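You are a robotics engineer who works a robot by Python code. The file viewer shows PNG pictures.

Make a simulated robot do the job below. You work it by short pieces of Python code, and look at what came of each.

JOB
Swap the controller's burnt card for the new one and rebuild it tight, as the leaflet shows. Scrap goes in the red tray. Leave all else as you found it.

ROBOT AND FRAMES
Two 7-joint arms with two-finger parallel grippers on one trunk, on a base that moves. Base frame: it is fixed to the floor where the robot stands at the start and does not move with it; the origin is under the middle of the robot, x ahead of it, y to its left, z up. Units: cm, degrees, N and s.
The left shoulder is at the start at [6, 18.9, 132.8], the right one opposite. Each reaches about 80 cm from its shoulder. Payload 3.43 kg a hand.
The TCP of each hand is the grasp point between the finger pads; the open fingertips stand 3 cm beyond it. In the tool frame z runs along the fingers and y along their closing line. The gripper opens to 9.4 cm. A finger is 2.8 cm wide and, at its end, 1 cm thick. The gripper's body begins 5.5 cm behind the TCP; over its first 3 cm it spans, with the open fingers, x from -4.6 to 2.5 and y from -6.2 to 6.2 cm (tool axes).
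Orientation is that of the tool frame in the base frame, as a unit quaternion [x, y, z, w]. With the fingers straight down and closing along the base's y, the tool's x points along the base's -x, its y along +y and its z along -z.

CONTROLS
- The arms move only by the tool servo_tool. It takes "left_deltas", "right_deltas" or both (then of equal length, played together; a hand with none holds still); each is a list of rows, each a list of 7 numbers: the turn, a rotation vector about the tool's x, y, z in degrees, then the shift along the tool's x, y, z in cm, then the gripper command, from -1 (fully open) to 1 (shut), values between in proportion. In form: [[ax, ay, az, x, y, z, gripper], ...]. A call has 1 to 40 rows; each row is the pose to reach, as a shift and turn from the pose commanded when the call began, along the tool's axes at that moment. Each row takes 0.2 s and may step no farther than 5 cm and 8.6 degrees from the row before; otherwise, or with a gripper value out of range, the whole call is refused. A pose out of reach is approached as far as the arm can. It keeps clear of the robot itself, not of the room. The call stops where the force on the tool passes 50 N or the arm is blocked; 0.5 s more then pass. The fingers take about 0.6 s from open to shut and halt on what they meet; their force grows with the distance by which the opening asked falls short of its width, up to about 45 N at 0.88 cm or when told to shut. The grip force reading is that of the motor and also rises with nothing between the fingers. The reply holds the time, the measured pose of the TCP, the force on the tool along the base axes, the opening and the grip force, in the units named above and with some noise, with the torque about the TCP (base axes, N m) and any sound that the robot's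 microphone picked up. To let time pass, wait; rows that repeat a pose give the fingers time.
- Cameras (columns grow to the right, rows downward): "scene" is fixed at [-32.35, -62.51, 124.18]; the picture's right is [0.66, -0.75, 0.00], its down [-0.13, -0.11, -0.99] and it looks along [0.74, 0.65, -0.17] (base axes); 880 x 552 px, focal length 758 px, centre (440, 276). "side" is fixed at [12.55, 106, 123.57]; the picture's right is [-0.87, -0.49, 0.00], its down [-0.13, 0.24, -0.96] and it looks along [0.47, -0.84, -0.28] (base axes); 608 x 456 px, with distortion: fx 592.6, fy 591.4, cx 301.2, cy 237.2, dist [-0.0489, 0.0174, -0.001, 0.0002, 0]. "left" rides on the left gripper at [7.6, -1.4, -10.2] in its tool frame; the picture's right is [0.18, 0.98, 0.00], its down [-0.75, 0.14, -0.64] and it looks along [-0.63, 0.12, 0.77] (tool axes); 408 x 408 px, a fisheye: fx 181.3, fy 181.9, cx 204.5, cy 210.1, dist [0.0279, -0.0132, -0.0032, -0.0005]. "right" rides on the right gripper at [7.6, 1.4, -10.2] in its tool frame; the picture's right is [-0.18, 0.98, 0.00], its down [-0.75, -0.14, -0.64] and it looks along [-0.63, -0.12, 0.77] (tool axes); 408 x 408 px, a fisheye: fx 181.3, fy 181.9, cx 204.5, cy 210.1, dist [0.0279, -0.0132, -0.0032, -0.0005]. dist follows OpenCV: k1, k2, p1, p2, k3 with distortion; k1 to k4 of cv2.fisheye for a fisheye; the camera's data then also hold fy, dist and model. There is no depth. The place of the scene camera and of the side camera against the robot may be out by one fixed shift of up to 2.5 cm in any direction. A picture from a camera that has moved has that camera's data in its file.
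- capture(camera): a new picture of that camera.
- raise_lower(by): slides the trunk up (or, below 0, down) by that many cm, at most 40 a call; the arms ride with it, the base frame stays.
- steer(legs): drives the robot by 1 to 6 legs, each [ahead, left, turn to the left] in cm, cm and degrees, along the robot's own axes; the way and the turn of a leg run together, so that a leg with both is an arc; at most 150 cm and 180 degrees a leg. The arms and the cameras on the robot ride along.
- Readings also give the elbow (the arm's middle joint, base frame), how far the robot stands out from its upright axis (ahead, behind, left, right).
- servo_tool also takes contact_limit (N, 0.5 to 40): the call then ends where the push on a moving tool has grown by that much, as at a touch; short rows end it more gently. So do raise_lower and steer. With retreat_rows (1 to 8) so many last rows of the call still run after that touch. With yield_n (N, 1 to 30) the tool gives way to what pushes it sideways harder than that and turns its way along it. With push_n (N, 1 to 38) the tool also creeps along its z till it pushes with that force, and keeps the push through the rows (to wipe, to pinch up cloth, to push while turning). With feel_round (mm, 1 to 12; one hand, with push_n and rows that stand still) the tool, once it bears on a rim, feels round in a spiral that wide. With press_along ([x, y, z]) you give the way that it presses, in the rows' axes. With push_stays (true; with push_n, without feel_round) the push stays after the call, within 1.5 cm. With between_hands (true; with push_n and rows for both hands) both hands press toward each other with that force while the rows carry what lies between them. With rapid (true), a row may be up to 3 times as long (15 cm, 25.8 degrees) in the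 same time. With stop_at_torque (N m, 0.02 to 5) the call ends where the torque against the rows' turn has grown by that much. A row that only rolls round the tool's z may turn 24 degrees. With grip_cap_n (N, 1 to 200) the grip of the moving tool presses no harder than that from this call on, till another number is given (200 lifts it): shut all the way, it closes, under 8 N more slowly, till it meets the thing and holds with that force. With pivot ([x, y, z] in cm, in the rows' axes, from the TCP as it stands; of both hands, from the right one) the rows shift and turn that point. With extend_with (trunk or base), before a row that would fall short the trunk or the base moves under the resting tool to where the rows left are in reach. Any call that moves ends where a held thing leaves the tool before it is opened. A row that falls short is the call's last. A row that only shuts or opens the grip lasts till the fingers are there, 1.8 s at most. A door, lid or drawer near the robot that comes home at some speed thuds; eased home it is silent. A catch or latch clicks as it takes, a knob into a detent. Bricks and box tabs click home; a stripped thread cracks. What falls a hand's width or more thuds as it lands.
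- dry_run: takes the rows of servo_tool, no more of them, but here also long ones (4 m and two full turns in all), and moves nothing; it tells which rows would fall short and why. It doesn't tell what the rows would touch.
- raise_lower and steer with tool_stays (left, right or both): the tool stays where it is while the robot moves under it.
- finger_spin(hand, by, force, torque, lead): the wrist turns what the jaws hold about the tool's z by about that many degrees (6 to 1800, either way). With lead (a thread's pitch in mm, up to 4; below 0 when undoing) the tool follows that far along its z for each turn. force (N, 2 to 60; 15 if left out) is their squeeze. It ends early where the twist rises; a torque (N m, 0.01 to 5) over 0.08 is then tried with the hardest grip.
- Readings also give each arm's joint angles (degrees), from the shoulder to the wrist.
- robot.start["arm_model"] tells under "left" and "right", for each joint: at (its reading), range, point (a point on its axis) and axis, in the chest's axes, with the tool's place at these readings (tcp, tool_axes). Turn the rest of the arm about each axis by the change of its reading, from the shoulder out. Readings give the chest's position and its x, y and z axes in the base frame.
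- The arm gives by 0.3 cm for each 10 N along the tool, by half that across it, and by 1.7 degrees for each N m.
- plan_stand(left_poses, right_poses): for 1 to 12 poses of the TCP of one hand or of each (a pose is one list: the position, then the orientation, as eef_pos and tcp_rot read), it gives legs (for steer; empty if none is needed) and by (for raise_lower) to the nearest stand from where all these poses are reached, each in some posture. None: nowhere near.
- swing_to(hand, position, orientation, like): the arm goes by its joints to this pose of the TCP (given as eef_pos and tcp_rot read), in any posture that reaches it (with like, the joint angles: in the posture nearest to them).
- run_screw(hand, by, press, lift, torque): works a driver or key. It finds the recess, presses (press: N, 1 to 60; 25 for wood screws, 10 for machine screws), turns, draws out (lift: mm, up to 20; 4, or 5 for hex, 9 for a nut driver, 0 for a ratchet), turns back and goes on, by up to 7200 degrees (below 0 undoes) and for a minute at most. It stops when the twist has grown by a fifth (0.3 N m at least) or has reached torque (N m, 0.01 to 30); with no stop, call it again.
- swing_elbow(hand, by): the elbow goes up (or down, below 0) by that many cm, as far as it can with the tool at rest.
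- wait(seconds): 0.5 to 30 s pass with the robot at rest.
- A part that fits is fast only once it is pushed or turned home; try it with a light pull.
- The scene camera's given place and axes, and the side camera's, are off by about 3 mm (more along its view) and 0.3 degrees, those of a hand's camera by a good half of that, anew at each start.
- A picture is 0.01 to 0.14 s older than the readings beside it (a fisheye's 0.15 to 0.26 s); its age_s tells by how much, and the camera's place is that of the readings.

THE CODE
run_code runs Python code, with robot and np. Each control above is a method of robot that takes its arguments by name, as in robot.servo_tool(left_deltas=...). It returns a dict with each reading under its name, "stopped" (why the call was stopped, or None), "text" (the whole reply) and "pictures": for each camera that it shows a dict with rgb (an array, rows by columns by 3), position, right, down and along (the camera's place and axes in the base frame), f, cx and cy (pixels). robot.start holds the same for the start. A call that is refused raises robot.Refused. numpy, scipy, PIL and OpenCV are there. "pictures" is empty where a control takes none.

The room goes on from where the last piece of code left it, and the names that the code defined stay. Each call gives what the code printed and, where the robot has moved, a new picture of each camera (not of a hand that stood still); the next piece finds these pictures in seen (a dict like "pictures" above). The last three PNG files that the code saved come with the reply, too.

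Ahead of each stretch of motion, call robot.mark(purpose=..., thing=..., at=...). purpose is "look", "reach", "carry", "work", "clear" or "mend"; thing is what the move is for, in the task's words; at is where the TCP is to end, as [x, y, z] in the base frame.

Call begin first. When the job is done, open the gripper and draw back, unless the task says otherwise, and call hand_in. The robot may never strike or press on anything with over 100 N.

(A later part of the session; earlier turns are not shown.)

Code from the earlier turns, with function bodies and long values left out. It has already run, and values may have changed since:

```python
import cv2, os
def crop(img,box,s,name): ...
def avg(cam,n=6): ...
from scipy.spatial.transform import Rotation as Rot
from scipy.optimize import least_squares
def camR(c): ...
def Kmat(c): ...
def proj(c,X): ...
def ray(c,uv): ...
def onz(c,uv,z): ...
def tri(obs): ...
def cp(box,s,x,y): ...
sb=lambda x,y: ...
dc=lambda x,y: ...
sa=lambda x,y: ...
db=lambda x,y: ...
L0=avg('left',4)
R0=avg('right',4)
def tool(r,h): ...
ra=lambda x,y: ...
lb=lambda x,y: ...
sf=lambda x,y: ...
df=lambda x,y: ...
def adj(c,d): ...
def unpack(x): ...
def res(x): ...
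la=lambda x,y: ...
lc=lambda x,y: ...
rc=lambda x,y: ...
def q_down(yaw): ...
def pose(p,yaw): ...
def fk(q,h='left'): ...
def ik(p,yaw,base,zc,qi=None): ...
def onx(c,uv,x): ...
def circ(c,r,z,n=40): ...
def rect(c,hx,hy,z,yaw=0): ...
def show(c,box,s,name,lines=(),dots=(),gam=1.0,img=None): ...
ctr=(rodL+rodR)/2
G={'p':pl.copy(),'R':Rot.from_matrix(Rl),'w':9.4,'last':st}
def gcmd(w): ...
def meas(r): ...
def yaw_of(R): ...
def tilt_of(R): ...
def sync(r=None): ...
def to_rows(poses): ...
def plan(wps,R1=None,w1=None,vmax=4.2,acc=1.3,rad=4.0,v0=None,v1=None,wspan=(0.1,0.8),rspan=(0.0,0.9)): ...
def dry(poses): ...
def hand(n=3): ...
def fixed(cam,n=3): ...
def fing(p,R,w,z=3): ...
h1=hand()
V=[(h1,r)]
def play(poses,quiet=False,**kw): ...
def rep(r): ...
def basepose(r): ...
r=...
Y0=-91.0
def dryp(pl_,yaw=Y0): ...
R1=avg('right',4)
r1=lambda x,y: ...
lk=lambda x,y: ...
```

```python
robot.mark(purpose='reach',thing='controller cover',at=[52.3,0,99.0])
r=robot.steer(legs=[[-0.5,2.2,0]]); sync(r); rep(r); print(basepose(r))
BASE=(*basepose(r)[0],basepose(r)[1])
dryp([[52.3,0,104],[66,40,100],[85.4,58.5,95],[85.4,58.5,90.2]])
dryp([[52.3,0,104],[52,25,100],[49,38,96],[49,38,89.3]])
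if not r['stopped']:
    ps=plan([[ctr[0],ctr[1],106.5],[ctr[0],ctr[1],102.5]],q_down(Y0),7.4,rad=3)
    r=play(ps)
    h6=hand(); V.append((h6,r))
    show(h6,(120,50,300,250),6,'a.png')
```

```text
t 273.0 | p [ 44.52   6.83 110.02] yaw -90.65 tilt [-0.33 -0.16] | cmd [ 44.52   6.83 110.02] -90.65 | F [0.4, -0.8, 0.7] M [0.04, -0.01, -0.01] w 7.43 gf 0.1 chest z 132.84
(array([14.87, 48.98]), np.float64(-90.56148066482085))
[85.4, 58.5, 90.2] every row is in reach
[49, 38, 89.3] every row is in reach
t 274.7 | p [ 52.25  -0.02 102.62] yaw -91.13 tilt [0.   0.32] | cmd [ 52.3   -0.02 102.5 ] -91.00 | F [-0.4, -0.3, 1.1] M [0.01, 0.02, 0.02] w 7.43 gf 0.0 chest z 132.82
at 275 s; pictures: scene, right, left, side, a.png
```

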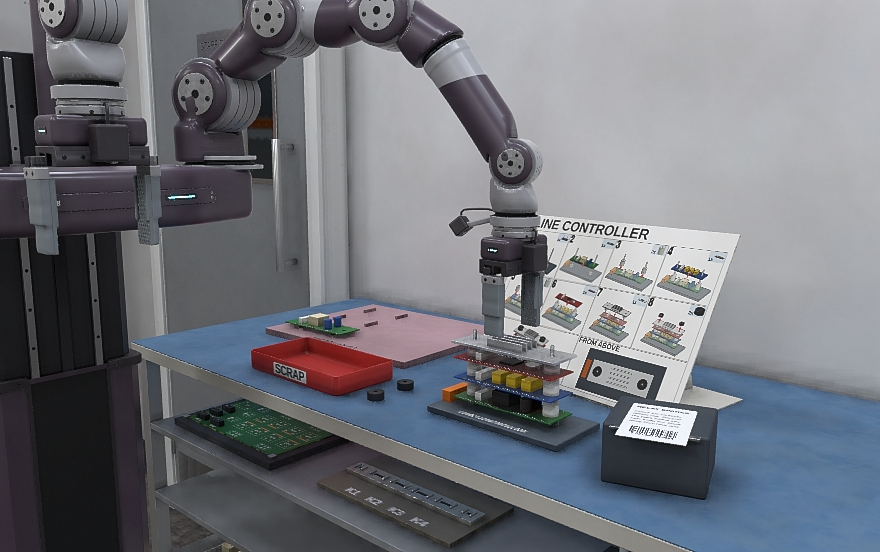

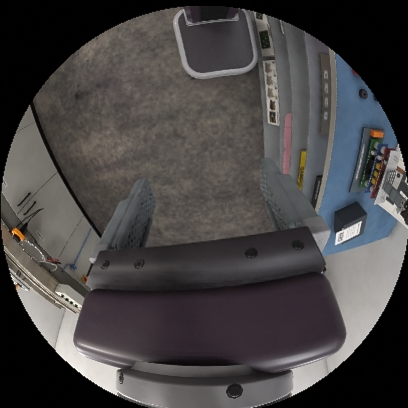

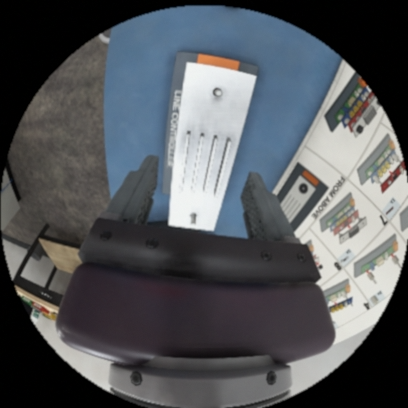

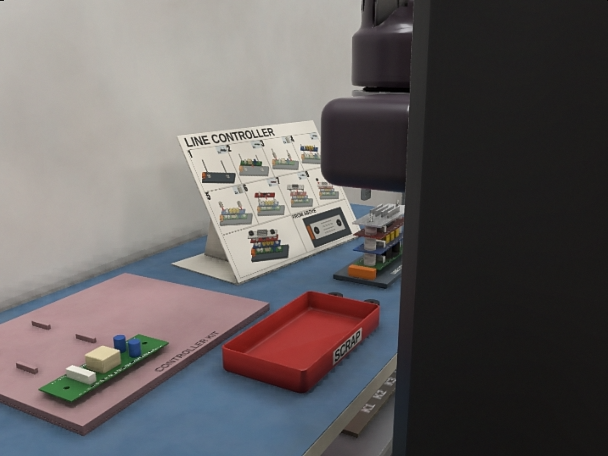

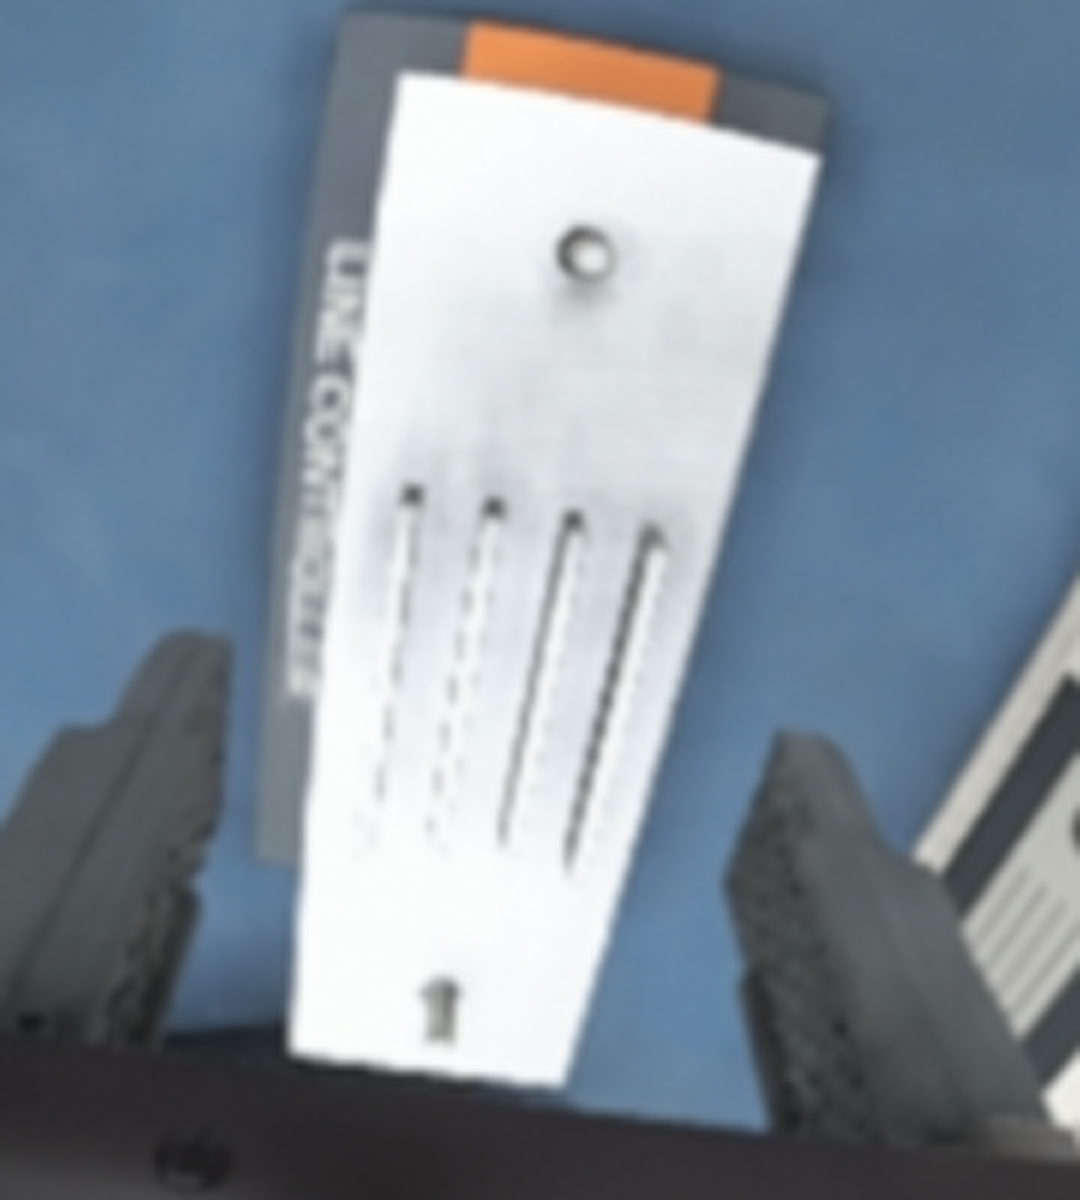

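```python
from scipy.ndimage import map_coordinates, gaussian_filter
Mrot0=Rot.from_rotvec(np.radians([-33.22,-27.62,75.88])); Mpos0=np.array([7.6,-1.4,-10.2])
def tool_from_cam(h,o=np.array([-0.22,0.0,0.03])):
    R=Rot.from_matrix(camR(h).T)*Mrot0.inv(); return h['position']-o-R.apply(Mpos0), R
def cam_from_tool(h,p,R,m):
    q=dict(h); Rc=R*Mrot0*Rot.from_rotvec(np.radians(m[3:6])); q['position']=p+R.apply(Mpos0+m[:3])
    q['right'],q['down'],q['along']=Rc.as_matrix().T; return q
def selfmask(h,w,m=np.zeros(6),grow=5):
    c=cam_from_tool(h,np.zeros(3),Rot.identity(),m); M=np.zeros((408,408),np.uint8)
    for sg in (-1,1):
        for (z0,z1,t,hw) in ((0,3.1,1.1,1.45),(-5.5,0.3,1.9,1.55)):
            P=np.array([[x,sg*(w/2+a),z] for x in np.linspace(-hw,hw,3) for a in (0,t) for z in np.linspace(z0,z1,5)])
            cv2.fillConvexPoly(M,cv2.convexHull(np.round(proj(c,P)).astype(np.int32)),1)
    cv2.fillPoly(M,[np.array([[96,217],[200,231],[310,243],[345,330],[345,408],[50,408],[50,320]])],1)
    yy,xx=np.mgrid[:408,:408]; M[np.hypot(xx-204.5,yy-210)>196]=1
    return cv2.dilate(M,np.ones((grow,grow),np.uint8))
def lin(img): return (img.astype(np.float32)/255)**2.2
def find_edges(c,P,T,chan,sign,rng=3.0,mask=None,thr=0.02):
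    """P: 3D points, T: 3D outward offsets; returns idx, edge pixel, normal. sign=-1: falls outward"""
    uv=proj(c,P); n=proj(c,P+0.05*T[0])-uv; t=proj(c,P+0.05*T[1])-uv
    t/=np.linalg.norm(t,axis=1,keepdims=True); nn=np.c_[-t[:,1],t[:,0]]; nn*=np.sign((nn*n).sum(1))[:,None]
    s=np.arange(-rng-1,rng+1.01,0.125); out=[]
    for i in range(len(P)):
        u,v=uv[i]
        if not(6<u<chan.shape[1]-7 and 6<v<chan.shape[0]-7): continue
        if mask is not None and mask[int(round(v)),int(round(u))]: continue
        pr=np.mean([map_coordinates(chan,[v+s*nn[i,1]+k*t[i,1],u+s*nn[i,0]+k*t[i,0]],order=1) for k in (-1,0,1)],0)
        g=np.gradient(gaussian_filter(pr,4),s); g=g*sign if sign else np.abs(g)
        j=np.argmax(np.where(np.abs(s)<=rng,g,-1))
        if g[j]<thr or abs(s[j])>rng-0.2: continue
        wj=np.clip(g-0.6*g[j],0,None)*(np.abs(s-s[j])<1.5); e=(wj*s).sum()/wj.sum()
        out.append((i,uv[i]+e*nn[i],nn[i]))
    return out
def box_pts(c,cx,cy,yaw,hx,hy,zt,th,n=(8,22),sides=(0,1,2,3),margin=0.35):
    R=Rot.from_euler('z',yaw,degrees=True).as_matrix(); P=[];N=[];T=[];sid=[]
    cl=R.T@(c['position']-[cx,cy,0])
    for k,(ax,sg) in enumerate(((0,-1),(0,1),(1,-1),(1,1))):
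        if k not in sides: continue
        h_=(hx,hy)[ax]; o=(hy,hx)[ax]; vis=sg*cl[ax]>h_
        for t in np.linspace(-o+margin,o-margin,n[1-ax]):
            p=np.zeros(3); p[ax]=sg*h_; p[1-ax]=t; p[2]=zt-(th if vis else 0)
            nn=np.zeros(3); nn[ax]=sg; tt=np.zeros(3); tt[1-ax]=1
            P.append(R@p+[cx,cy,0]); N.append(R@nn); T.append(R@tt); sid.append(k)
    return np.array(P),np.array(N),np.array(T)
for i,(h,rr) in enumerate(V):
    p,R=meas(rr); pc,Rc=tool_from_cam(h); print(i,p,pc-p,'%.1f'%yaw_of(R),np.degrees((Rc*R.inv()).as_rotvec()),rr['left_grip_width'])
```

```text
0 [ 52.38   6.78 103.06] [-0.03 -0.    0.07] -44.9 [ 0.07 -0.08  0.09] 4.61
1 [ 52.31   6.58 100.28] [ 0.07 -0.01  0.2 ] -44.9 [-0.03 -0.13  0.08] 3.76
2 [ 52.33   6.77 100.25] [0.15 0.02 0.06] -44.7 [ 0.   -0.06 -0.16] 2.67
3 [ 52.41   6.8  100.48] [-0.11 -0.   -0.01] -38.5 [-0.07  0.14  0.06] 4.22
4 [ 52.37   6.65 100.78] [ 0.14  0.07 -0.09] 132.5 [-0.01  0.08 -0.  ] 4.3
5 [ 52.36   6.78 101.41] [-0.03 -0.   -0.09] 132.6 [-0.07  0.07  0.01] 2.67
6 [45.92 21.51 89.47] [ 0.12 -0.06 -0.06] 90.2 [-0.06  0.   -0.01] 2.67
7 [ 52.28  -7.05 100.26] [-0.21  0.06  0.06] -44.9 [ 0.   -0.01 -0.06] 4.2
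8 [ 52.22  -7.03 100.32] [-0.08  0.02 -0.03] -44.9 [0.03 0.13 0.01] 4.2
9 [ 52.37  -6.78 100.59] [ 0.05 -0.07  0.01] 116.4 [-0.01  0.11 -0.16] 4.22
10 [ 52.24  -6.8  101.14] [ 0.16 -0.12 -0.02] 116.9 [-0.01 -0.04 -0.11] 2.71
11 [ 41.89  30.12 110.01] [ 0.05 -0.15  0.01] 0.2 [ 0.04 -0.03 -0.04] 7.43
12 [ 42.13   6.27 110.14] [ 0.07  0.18 -0.1 ] -90.7 [-0.03 -0.05 -0.  ] 7.43
13 [ 52.25  -0.02 102.62] [ 0.   -0.03 -0.16] -91.1 [ 0.04 -0.14 -0.09] 7.43
at 275 s; pictures: none, as the robot has not moved
```

```python
def chans(h):
    L_=h['rgb'].astype(np.float32)/255
    return {'gray':L_.mean(2),'min':L_.min(2),'blue':L_[...,2]-L_[...,0],'red':L_[...,0]-L_[...,2]}
VV=[V[i] for i in (0,1,3,4,5,6,8,9,10,11,12,13)]
CH=[chans(h) for h,_ in VV]
# params: mount(6), base cx,cy,yaw,hx,hy,zt ; cover cx,cy,yaw,hx,hy,zt ; per view 6
g0=np.r_[np.zeros(6),52.3,0,-1,5.3,11.5,86.85,52.3,0,-1,2.8,9.05,96.9]
g0[:3]=[-0.15,0.12,0]
def vcam(i,x):
    h,rr=VV[i]; p,R=meas(rr); d=x[18+6*i:24+6*i]
    return cam_from_tool(h,p+d[:3],Rot.from_rotvec(np.radians(d[3:]))*R,x[:6])
def inside_cover(c,x,P):
    poly=proj(c,rect(x[12:14],x[15]+0.5,x[16]+0.5,x[17],x[14])); low=proj(c,rect(x[12:14],3.2,10.6,88.4,x[14]))
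    hull=cv2.convexHull(np.vstack([poly,low]).astype(np.float32))
    return np.array([cv2.pointPolygonTest(hull,(float(u),float(v)),False)>0 for u,v in proj(c,P)])
def collect(x,rng):
    E=[]
    for i,(h,rr) in enumerate(VV):
        c=vcam(i,x); M=selfmask(h,rr['left_grip_width'],x[:6])
        P,N,T=box_pts(c,*x[12:18],0.3); e1=find_edges(c,P,(N,T),CH[i]['min'],-1,rng,M,0.05) if i!=5 else []
        P,N,T=box_pts(c,*x[6:12],0.85); ins=inside_cover(c,x,P)
        e2=[e for e in find_edges(c,P,(N,T),CH[i]['blue'],1,rng,M,0.012) if not ins[e[0]]]
        E.append((e1,e2))
    return E
def eres(x,E):
    out=[]
    for i,(e1,e2) in enumerate(E):
        c=vcam(i,x)
        for e,prm,th in ((e1,x[12:18],0.3),(e2,x[6:12],0.85)):
            if not e: out.append(np.zeros(0)); continue
            P,N,T=box_pts(c,*prm,th); idx=[k[0] for k in e]
            out.append(((proj(c,P[idx])-np.array([k[1] for k in e]))*np.array([k[2] for k in e])).sum(1))
    return out
def allres(x,E):
    d=x[18:].reshape(-1,6)
    return np.r_[np.concatenate(eres(x,E))/0.4,(d[:,:3]/0.1).ravel(),(d[:,3:]/0.1).ravel(),x[:3]/0.3,x[3:6]/0.5,(x[11]-86.85)/0.1,(x[17]-96.88)/0.1]
x=np.r_[g0,np.zeros(6*len(VV))]
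import time; t0=time.time()
for rng in (5,3,2):
    E=collect(x,rng); x=least_squares(allres,x,args=(E,),loss='cauchy',f_scale=1.5,max_nfev=8).x
    print(rng,x[:6],x[6:12],x[12:18],time.time()-t0)
er=eres(x,E)
for i,(h,rr) in enumerate(VV):
    p,R=meas(rr); pc,Rc=tool_from_cam(h)
    print(i,len(er[2*i]),len(er[2*i+1]),'%.2f'%np.median(np.abs(np.r_[er[2*i],er[2*i+1]])),'fit',x[18+6*i:24+6*i],'camdata',pc-p,np.degrees((Rc*R.inv()).as_rotvec()))
XC=x.copy()
for i,nm in ((11,'a.png'),(4,'b.png')):
    c=vcam(i,x); show(c,(110,30,370,250),5,nm,[rect(x[12:14],x[15],x[16],x[17],x[14]),rect(x[6:8],x[9],x[10],x[11],x[8])]+fing(*meas(VV[i][1]),VV[i][1]['left_grip_width']))
```

```text
5 [-0.12  0.25  0.03 -0.04  0.06  0.03] [52.35 -0.02 -0.96  5.53 11.48 86.83] [52.29  0.01 -0.96  2.83  8.98 96.95] 15.98738956451416
3 [-0.07  0.21 -0.01 -0.12  0.14  0.15] [52.36 -0.03 -0.64  5.51 11.51 86.8 ] [52.33 -0.02 -0.72  2.87  9.   96.93] 38.41376090049744
2 [-0.06  0.14 -0.03 -0.14  0.42 -0.18] [52.38 -0.01 -0.19  5.51 11.53 86.79] [52.36 -0.01 -0.26  2.87  9.01 96.94] 61.09494137763977
0 35 30 0.07 fit [-0.01 -0.01 -0.01 -0.01 -0.02  0.14] camdata [-0.03 -0.    0.07] [ 0.07 -0.08  0.09]
1 27 30 0.09 fit [-0.01  0.1   0.1  -0.01 -0.04  0.13] camdata [ 0.07 -0.01  0.2 ] [-0.03 -0.13  0.08]
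2 34 29 0.10 fit [-0.09  0.01  0.02 -0.06  0.06  0.06] camdata [-0.11 -0.   -0.01] [-0.07  0.14  0.06]
3 45 26 0.14 fit [-0.01  0.15  0.06 -0.03  0.07  0.01] camdata [ 0.14  0.07 -0.09] [-0.01  0.08 -0.  ]
4 46 26 0.09 fit [-0.04  0.06 -0.05 -0.04  0.18 -0.04] camdata [-0.03 -0.   -0.09] [-0.07  0.07  0.01]
numpy/_core/fromnumeric.py:3860: RuntimeWarning: Mean of empty slice.
  return _methods._mean(a, axis=axis, dtype=dtype,
numpy/_core/_methods.py:144: RuntimeWarning: invalid value encountered in scalar divide
  ret = ret.dtype.type(ret / rcount)
5 0 0 nan fit [-0. -0.  0. -0. -0.  0.] camdata [ 0.12 -0.06 -0.06] [-0.06  0.   -0.01]
6 47 26 0.11 fit [-0.03  0.08 -0.   -0.01 -0.07 -0.07] camdata [-0.08  0.02 -0.03] [0.03 0.13 0.01]
7 15 33 0.11 fit [-0.03 -0.08 -0.05 -0.03 -0.03 -0.08] camdata [ 0.05 -0.07  0.01] [-0.01  0.11 -0.16]
8 19 34 0.08 fit [ 0.1  -0.07 -0.03  0.03 -0.06 -0.04] camdata [ 0.16 -0.12 -0.02] [-0.01 -0.04 -0.11]
9 53 29 0.11 fit [ 0.11 -0.02  0.01 -0.05  0.07  0.15] camdata [ 0.05 -0.15  0.01] [ 0.04 -0.03 -0.04]
10 36 29 0.07 fit [ 0.01 -0.07 -0.07 -0.03  0.02 -0.03] camdata [ 0.07  0.18 -0.1 ] [-0.03 -0.05 -0.  ]
11 50 32 0.10 fit [ 0.04 -0.08  0.05  0.09 -0.03 -0.07] camdata [ 0.   -0.03 -0.16] [ 0.04 -0.14 -0.09]
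at 275 s; pictures: a.png, b.png
```

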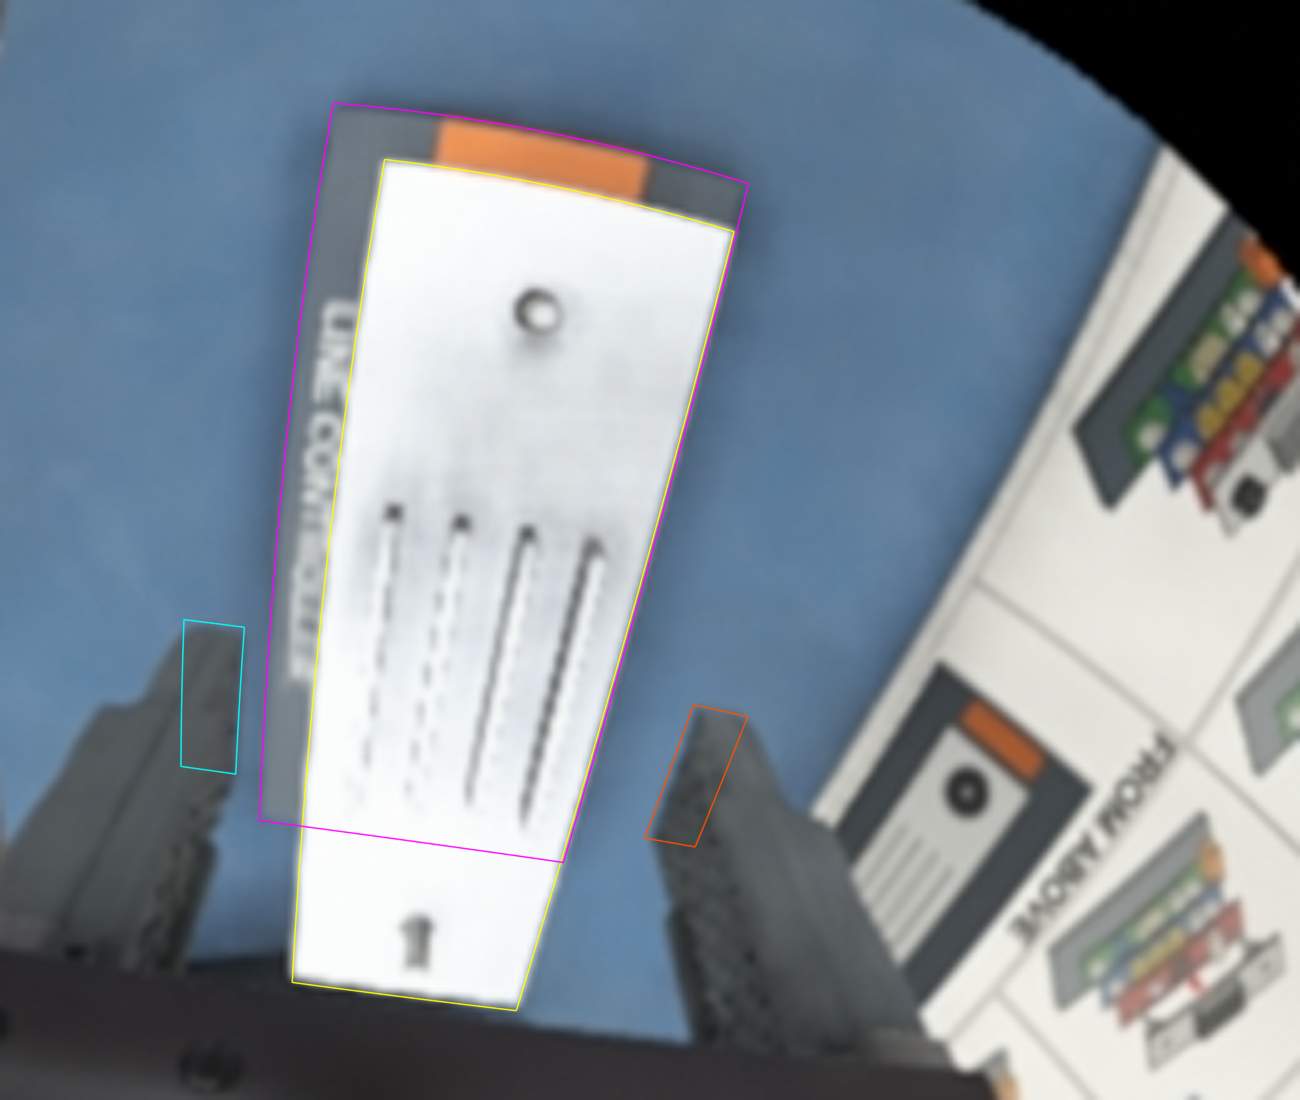

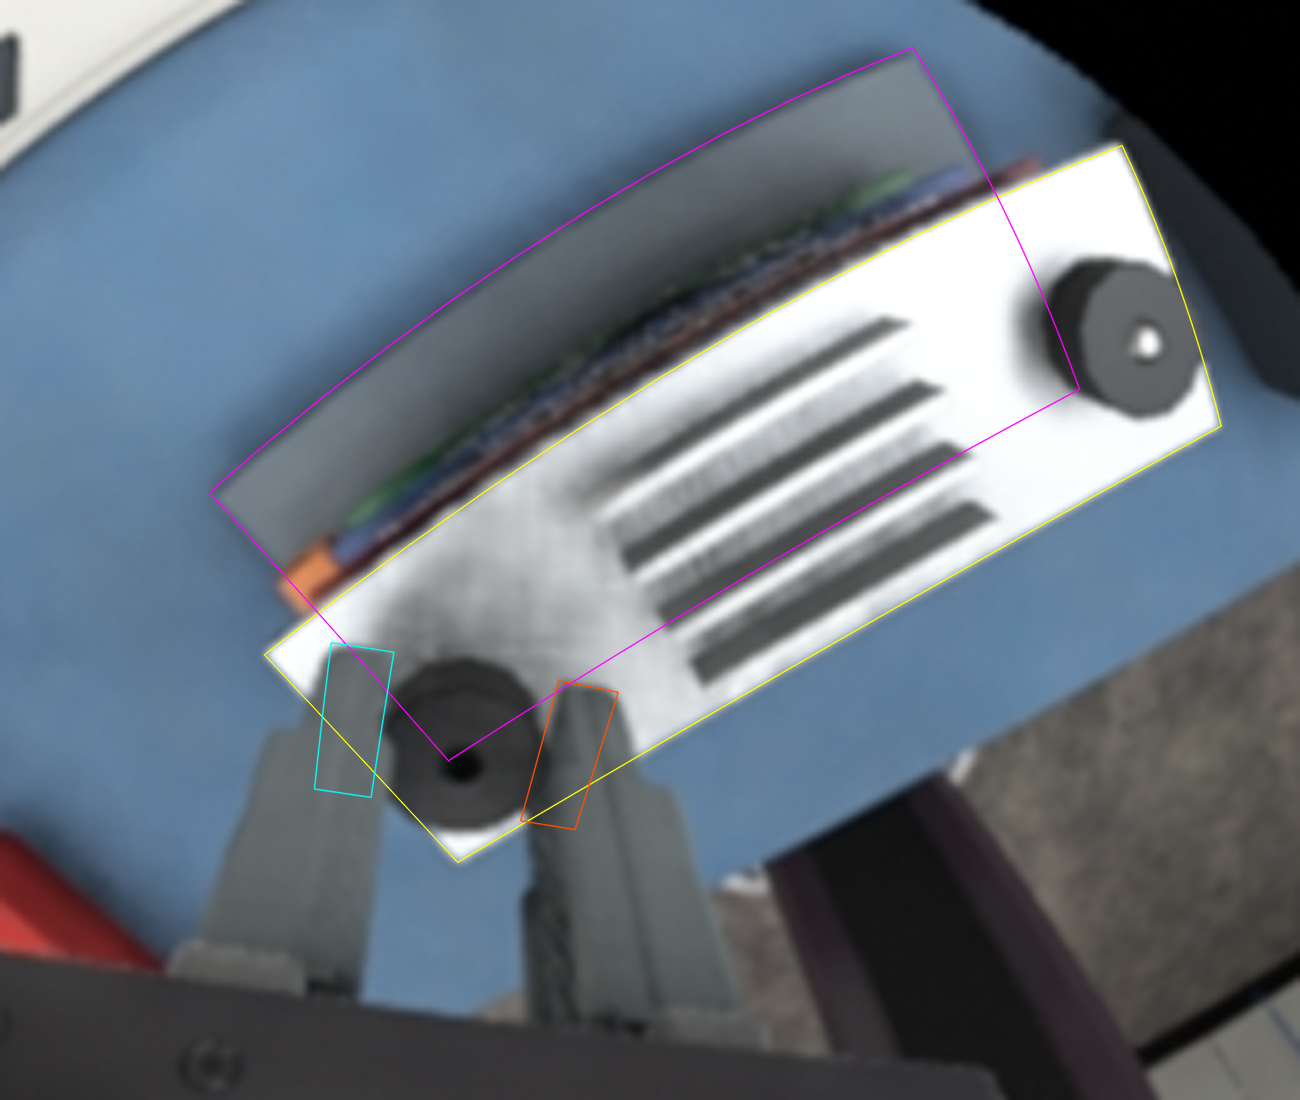

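```python
def gn(f,x,it=8,scale=2.0,eps=1e-3,nrob=None):
    x=x.copy()
    for k in range(it):
        r0=f(x); J=np.array([(f(x+eps*np.eye(len(x))[j])-r0)/eps for j in range(len(x))]).T
        w=1/(1+(r0/scale)**2)
        if nrob is not None: w[nrob:]=1
        A=J.T@(J*w[:,None]); dx=-np.linalg.solve(A+1e-6*np.eye(len(x)),J.T@(w*r0)); x+=dx
        if np.abs(dx).max()<2e-3: break
    return x,np.sqrt(np.diag(np.linalg.inv(A+1e-6*np.eye(len(x)))))
t0=time.time()
for rng in (2,2):
    E=collect(x,rng); n=len(np.concatenate(eres(x,E))); x,sd=gn(lambda z:allres(z,E),x,5,nrob=n)
    print(x[:6],x[6:12],x[12:18],time.time()-t0)
print(sd[:18])
er=eres(x,E)
for i,(h,rr) in enumerate(VV):
    if i==5: continue
    p,R=meas(rr); pc,Rc=tool_from_cam(h)
    print(i,'%.2f'%np.median(np.abs(np.r_[er[2*i],er[2*i+1]])),'fit',x[18+6*i:24+6*i],'camdata',pc-p,np.degrees((Rc*R.inv()).as_rotvec()))
XC=x.copy(); MNT=x[:6].copy()
c=vcam(11,x)
ha=lambda a,b:cp((120,50),6,a,b)
print('rodL',onz(c,ha(588,255),98.4),'holeL',onz(c,ha(585,254),96.93),'rodR base',onz(c,ha(441,992),96.93))
c0=cam_from_tool(h6,np.zeros(3),Rot.identity(),MNT)
print('tips',onz(c0,ha(233,638),3.05),onz(c0,ha(778,730),3.05),onz(c0,ha(724,882),3.05))
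c0=cam_from_tool(h1,np.zeros(3),Rot.identity(),MNT); hb=lambda a,b:cp((130,100),8,a,b)
print('tips',onz(c0,hb(367,468),3.05),onz(c0,hb(826,548),3.05))
hc=lambda a,b:cp((150,130),10,a,b)
print('nut hole in hand',onz(c0,hc(524,530),3.47-1.4),onz(c0,hc(522,549),3.14-1.4))
```

```text
[-0.07  0.14 -0.02 -0.14  0.44 -0.21] [52.38 -0.02 -0.16  5.51 11.53 86.79] [52.36 -0.01 -0.25  2.87  9.01 96.94] 11.322252750396729
[-0.07  0.14 -0.03 -0.14  0.44 -0.21] [52.38 -0.02 -0.17  5.51 11.53 86.79] [52.36 -0.01 -0.24  2.87  9.01 96.94] 19.357229948043823
[0.05 0.04 0.1  0.08 0.12 0.14 0.03 0.04 0.17 0.02 0.04 0.07 0.03 0.03 0.17 0.01 0.03 0.07]
0 0.08 fit [-0.01 -0.01 -0.02 -0.01 -0.02  0.11] camdata [-0.03 -0.    0.07] [ 0.07 -0.08  0.09]
1 0.09 fit [-0.02  0.09  0.09 -0.02 -0.03  0.1 ] camdata [ 0.07 -0.01  0.2 ] [-0.03 -0.13  0.08]
2 0.10 fit [-0.1   0.01  0.02 -0.06  0.06  0.06] camdata [-0.11 -0.   -0.01] [-0.07  0.14  0.06]
3 0.13 fit [-0.02  0.13  0.06 -0.02  0.06  0.  ] camdata [ 0.14  0.07 -0.09] [-0.01  0.08 -0.  ]
4 0.09 fit [-0.05  0.04 -0.06 -0.04  0.12 -0.05] camdata [-0.03 -0.   -0.09] [-0.07  0.07  0.01]
6 0.13 fit [-0.03  0.08  0.   -0.01 -0.07 -0.07] camdata [-0.08  0.02 -0.03] [0.03 0.13 0.01]
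7 0.12 fit [-0.03 -0.09 -0.05 -0.03 -0.04 -0.09] camdata [ 0.05 -0.07  0.01] [-0.01  0.11 -0.16]
8 0.06 fit [ 0.09 -0.08 -0.03  0.03 -0.07 -0.05] camdata [ 0.16 -0.12 -0.02] [-0.01 -0.04 -0.11]
9 0.13 fit [ 0.1  -0.02  0.01 -0.05  0.06  0.11] camdata [ 0.05 -0.15  0.01] [ 0.04 -0.03 -0.04]
10 0.07 fit [ 0.02 -0.07 -0.07 -0.03  0.02 -0.04] camdata [ 0.07  0.18 -0.1 ] [-0.03 -0.05 -0.  ]
11 0.11 fit [ 0.04 -0.08  0.04  0.08 -0.03 -0.07] camdata [ 0.   -0.03 -0.16] [ 0.04 -0.14 -0.09]
rodL [52.32  6.86 98.4 ] holeL [52.39  6.82 96.93] rodR base [52.32 -6.64 96.93]
tips [ 1.39 -3.76  3.05] [1.43 3.77 3.05] [-1.22  3.81  3.05]
tips [ 1.41 -2.38  3.05] [1.41 2.33 3.05]
nut hole in hand [0.13 0.01 2.07] [ 0.16 -0.01  1.74]
at 275 s; pictures: none, as the robot has not moved
```

```python
CX,CY,CYAW=52.37,-0.01,-0.25
Y0=-90+CYAW
def rodxy(s): return np.array([CX,CY])+s*6.8*np.array([-np.sin(np.radians(CYAW)),np.cos(np.radians(CYAW))])
def look(n=3):
    h=hand(n); r=G['last']; p,R=meas(r); pc,Rc=tool_from_cam(h)
    pm=(p+pc)/2; Rm=Rot.from_quat([R.as_quat(),Rc.as_quat()]).mean()
    c=cam_from_tool(h,pm,Rm,MNT); c['tp'],c['tR'],c['w']=pm,Rm,r['left_grip_width']; c['pc']=pc
    print('  look: pose',pm,'yaw %.2f'%yaw_of(Rm),'tilt',tilt_of(Rm),'cam-read',pc-p,'err to cmd',pm-G['p'],'%.2f'%(yaw_of(Rm)-yaw_of(G['R'])))
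    return c
def intool(c): return cam_from_tool(c,np.zeros(3),Rot.identity(),MNT)
def fit_plate(c,x0,zt,hx,hy,th,chan,sign=-1,free_dims=False,rngs=(5,3,2),thr=0.02,sides=(0,1,2,3),name=None,box=(110,20,310,250)):
    """fits centre and yaw (and dims) of a level plate in the world frame"""
    M=selfmask(c,c['w'],MNT); x=np.r_[x0,hx,hy].astype(float)
    for rng in rngs:
        P,N,T=box_pts(c,*x,zt,th,n=(10,36),sides=sides); e=find_edges(c,P,(N,T),chan,sign,rng,M,thr)
        idx=[k[0] for k in e]; U=np.array([k[1] for k in e]); Nn=np.array([k[2] for k in e])
        def f(z):
            P,_,_=box_pts(c,*z,zt,th,n=(10,36),sides=sides)
            return np.r_[((proj(c,P[idx])-U)*Nn).sum(1)/0.3,(z[3]-hx)/(0.3 if free_dims else 0.03),(z[4]-hy)/(0.3 if free_dims else 0.001)]
        x,sd=gn(f,x,8,scale=1.5,nrob=len(idx))
    print('  plate',x,'sd',sd,'n',len(idx),'med res %.2f px'%np.median(np.abs(f(x)[:-2]*0.3)))
    if name: show(c,box,5,name,[rect(x[:2],x[3],x[4],zt,x[2])])
    return x
robot.mark(purpose='reach',thing='controller cover',at=[CX,CY,99.2])
G['R']=Rot.from_rotvec(np.radians([0.2,0,0]))*G['R']; G['p']=G['p']+[-0.02,-0.04,0.08]
r=play(plan([[CX,CY,99.2]],q_down(Y0),6.8,vmax=1.2))
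c=look(); xc=fit_plate(c,[CX,CY,CYAW],96.94,2.87,9.01,0.3,chans(c)['min'],name='a.png')
r=play([(G['p'],G['R'],0.0)],grip_cap_n=14)
c=look(); xc=fit_plate(c,[CX,CY,CYAW],96.94,2.87,9.01,0.3,chans(c)['min'],name='b.png'); REF={'cover_grip':c}
```

```text
t 276.3 | p [52.3  -0.11 99.03] yaw -90.16 tilt [-0.08  0.08] | cmd [52.37 -0.01 99.2 ] -90.25 | F [-0.9, 0.0, 0.6] M [0.04, 0.03, 0.0] w 6.98 gf 0.1 chest z 132.82
  look: pose [52.34 -0.11 99.08] yaw -90.23 tilt [-0.05  0.04] cam-read [0.09 0.   0.1 ] err to cmd [-0.03 -0.1  -0.12] 0.02
  plate [52.37 -0.16 -0.23  2.85  9.01] sd [0.   0.01 0.05 0.   0.  ] n 63 med res 0.11 px
t 277.9 | p [52.26 -0.09 99.04] yaw -90.16 tilt [ 0.08 -0.08] | cmd [52.37 -0.01 99.2 ] -90.25 | F [1.7, -0.7, 0.6] M [-0.01, -0.03, -0.05] w 5.77 gf 12.0 chest z 132.82
  look: pose [52.25 -0.08 99.1 ] yaw -90.28 tilt [ 0.06 -0.13] cam-read [-0.02  0.02  0.12] err to cmd [-0.12 -0.07 -0.1 ] -0.03
  plate [52.26 -0.11 -0.08  2.86  9.01] sd [0.01 0.01 0.06 0.   0.  ] n 47 med res 0.12 px
at 278 s; pictures: scene, left, side, a.png, b.png
```

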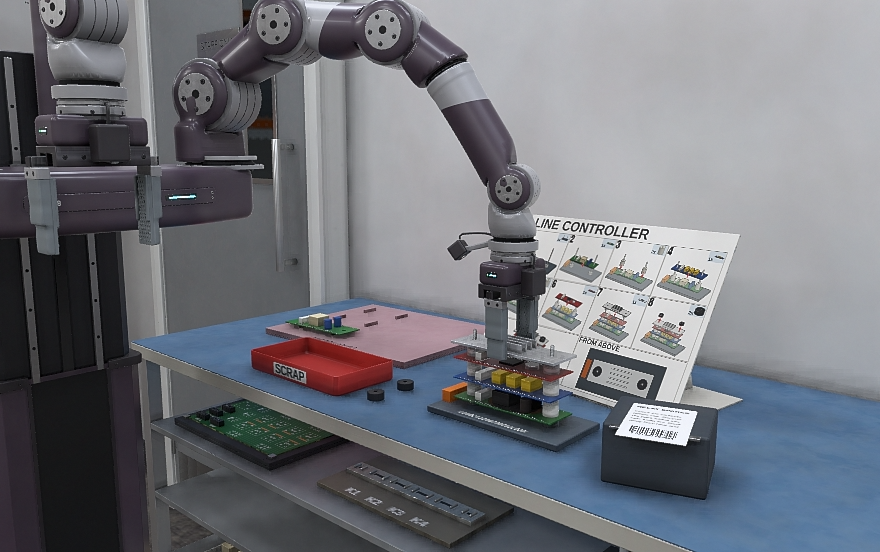

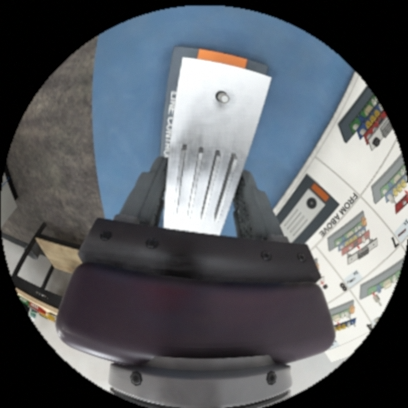

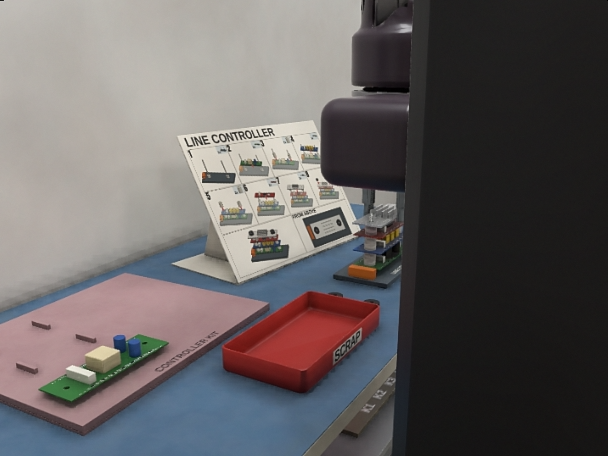

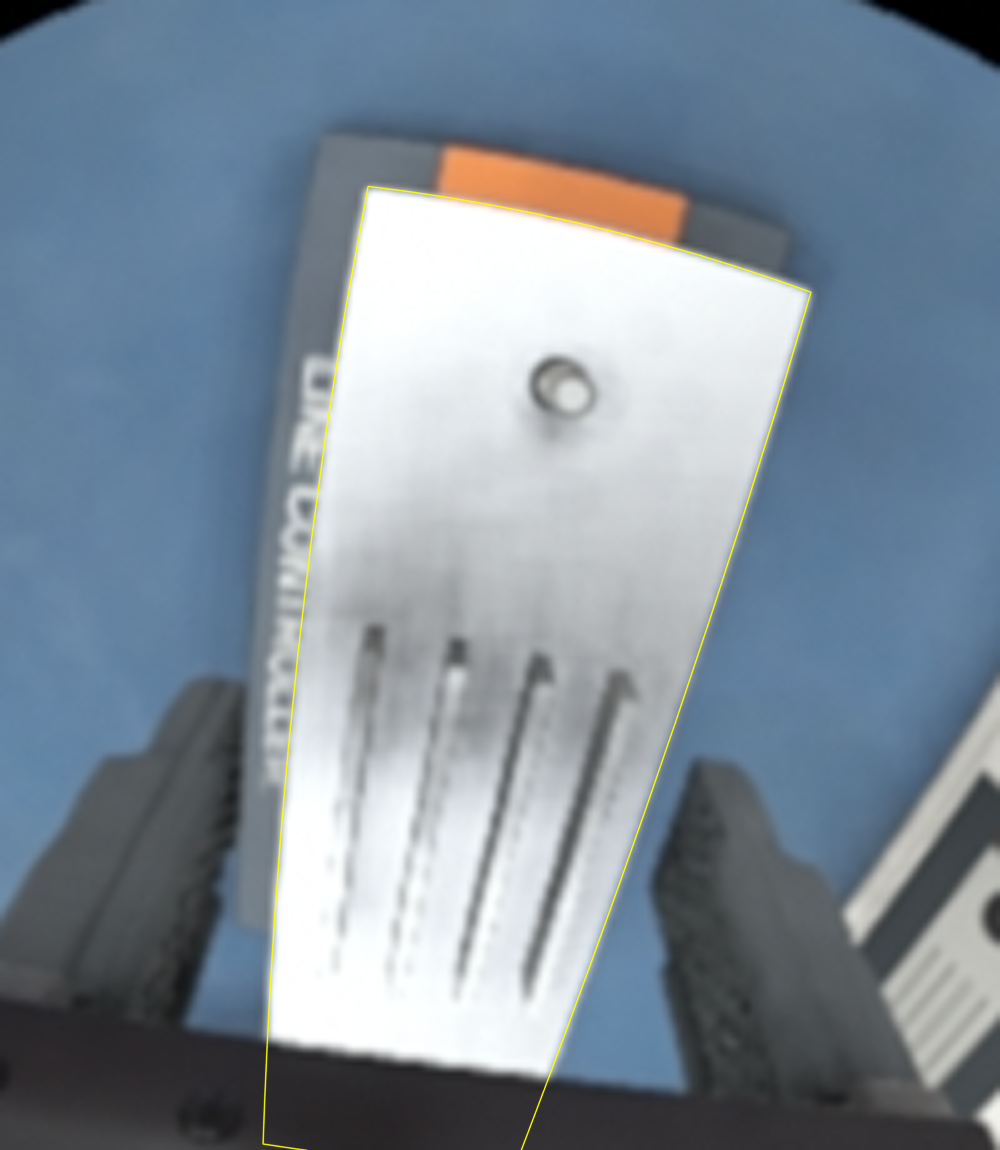

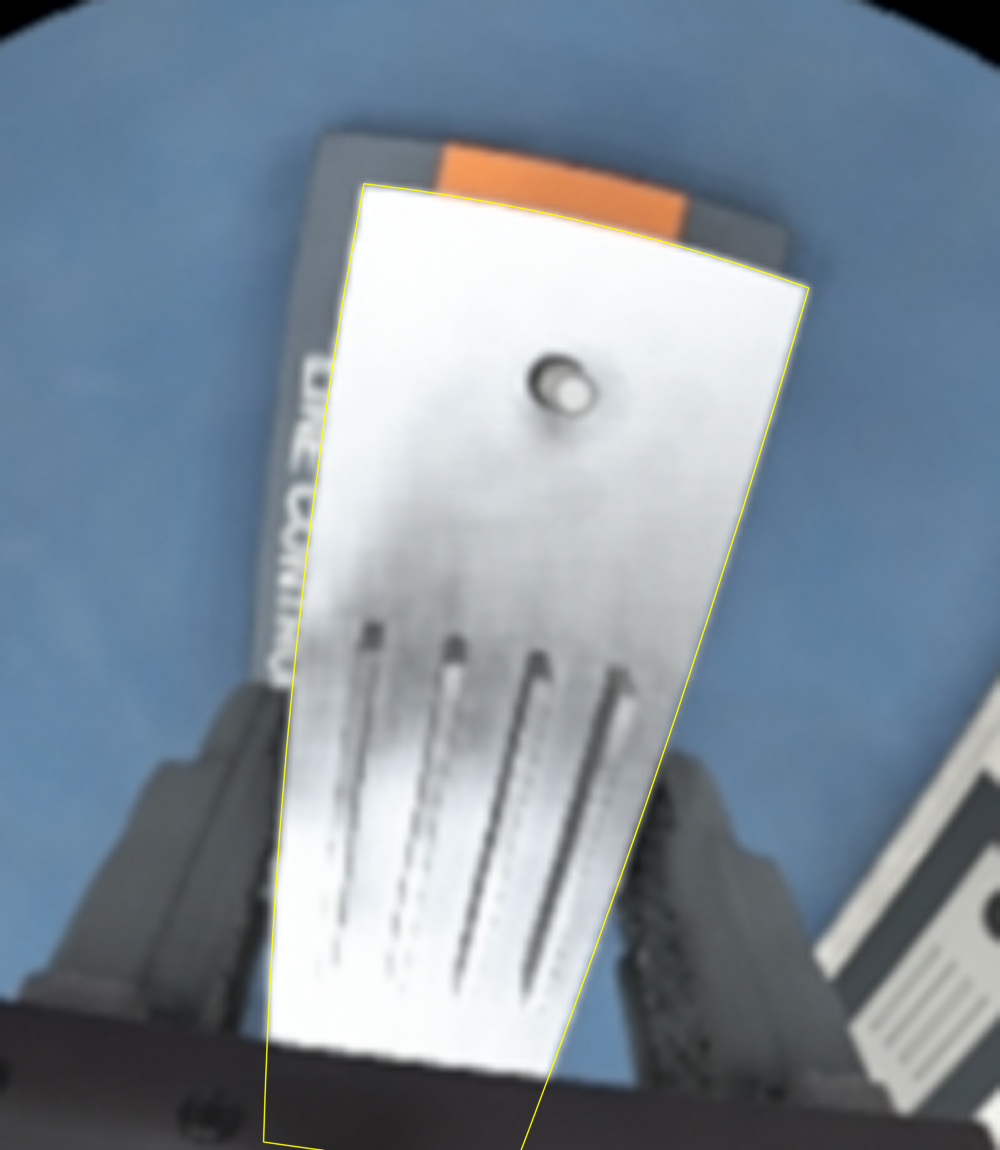

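```python
robot.mark(purpose='carry',thing='controller cover',at=[66,39.5,91.6])
def vline(z1,step=0.5,dxy=(0,0)):
    p0=G['p'].copy(); n=max(1,int(np.ceil(abs(z1-p0[2])/step)))
    return [(np.array([p0[0]+dxy[0]*min(1,k/min(n,2)),p0[1]+dxy[1]*min(1,k/min(n,2)),p0[2]+(z1-p0[2])*k/n]),G['R'],G['w']) for k in range(1,n+1)]
r=play(vline(103.6,0.5,(0.05,0.02)),contact_limit=9)
c=look(); REF['cover_up']=c; s2=fixed('scene'); d2=fixed('side')
show(c,(150,20,290,150),8,'a.png',dots=[[*rodxy(1),98.4]])
show(s2,(440,290,590,400),8,'b.png')
show(d2,(340,180,410,260),11,'c.png')
```

```text
t 280.8 | p [ 52.24  -0.03 103.58] yaw -90.16 tilt [ 0.08 -0.08] | cmd [ 52.42   0.01 103.6 ] -90.25 | F [1.3, 0.7, -2.0] M [0.0, 0.01, 0.03] w 5.77 gf 12.1 chest z 132.82
  look: pose [ 52.29   0.   103.55] yaw -90.24 tilt [ 0.11 -0.06] cam-read [ 0.09  0.07 -0.06] err to cmd [-0.13 -0.01 -0.05] 0.01
at 281 s; pictures: scene, left, side, a.png, b.png, c.png
```

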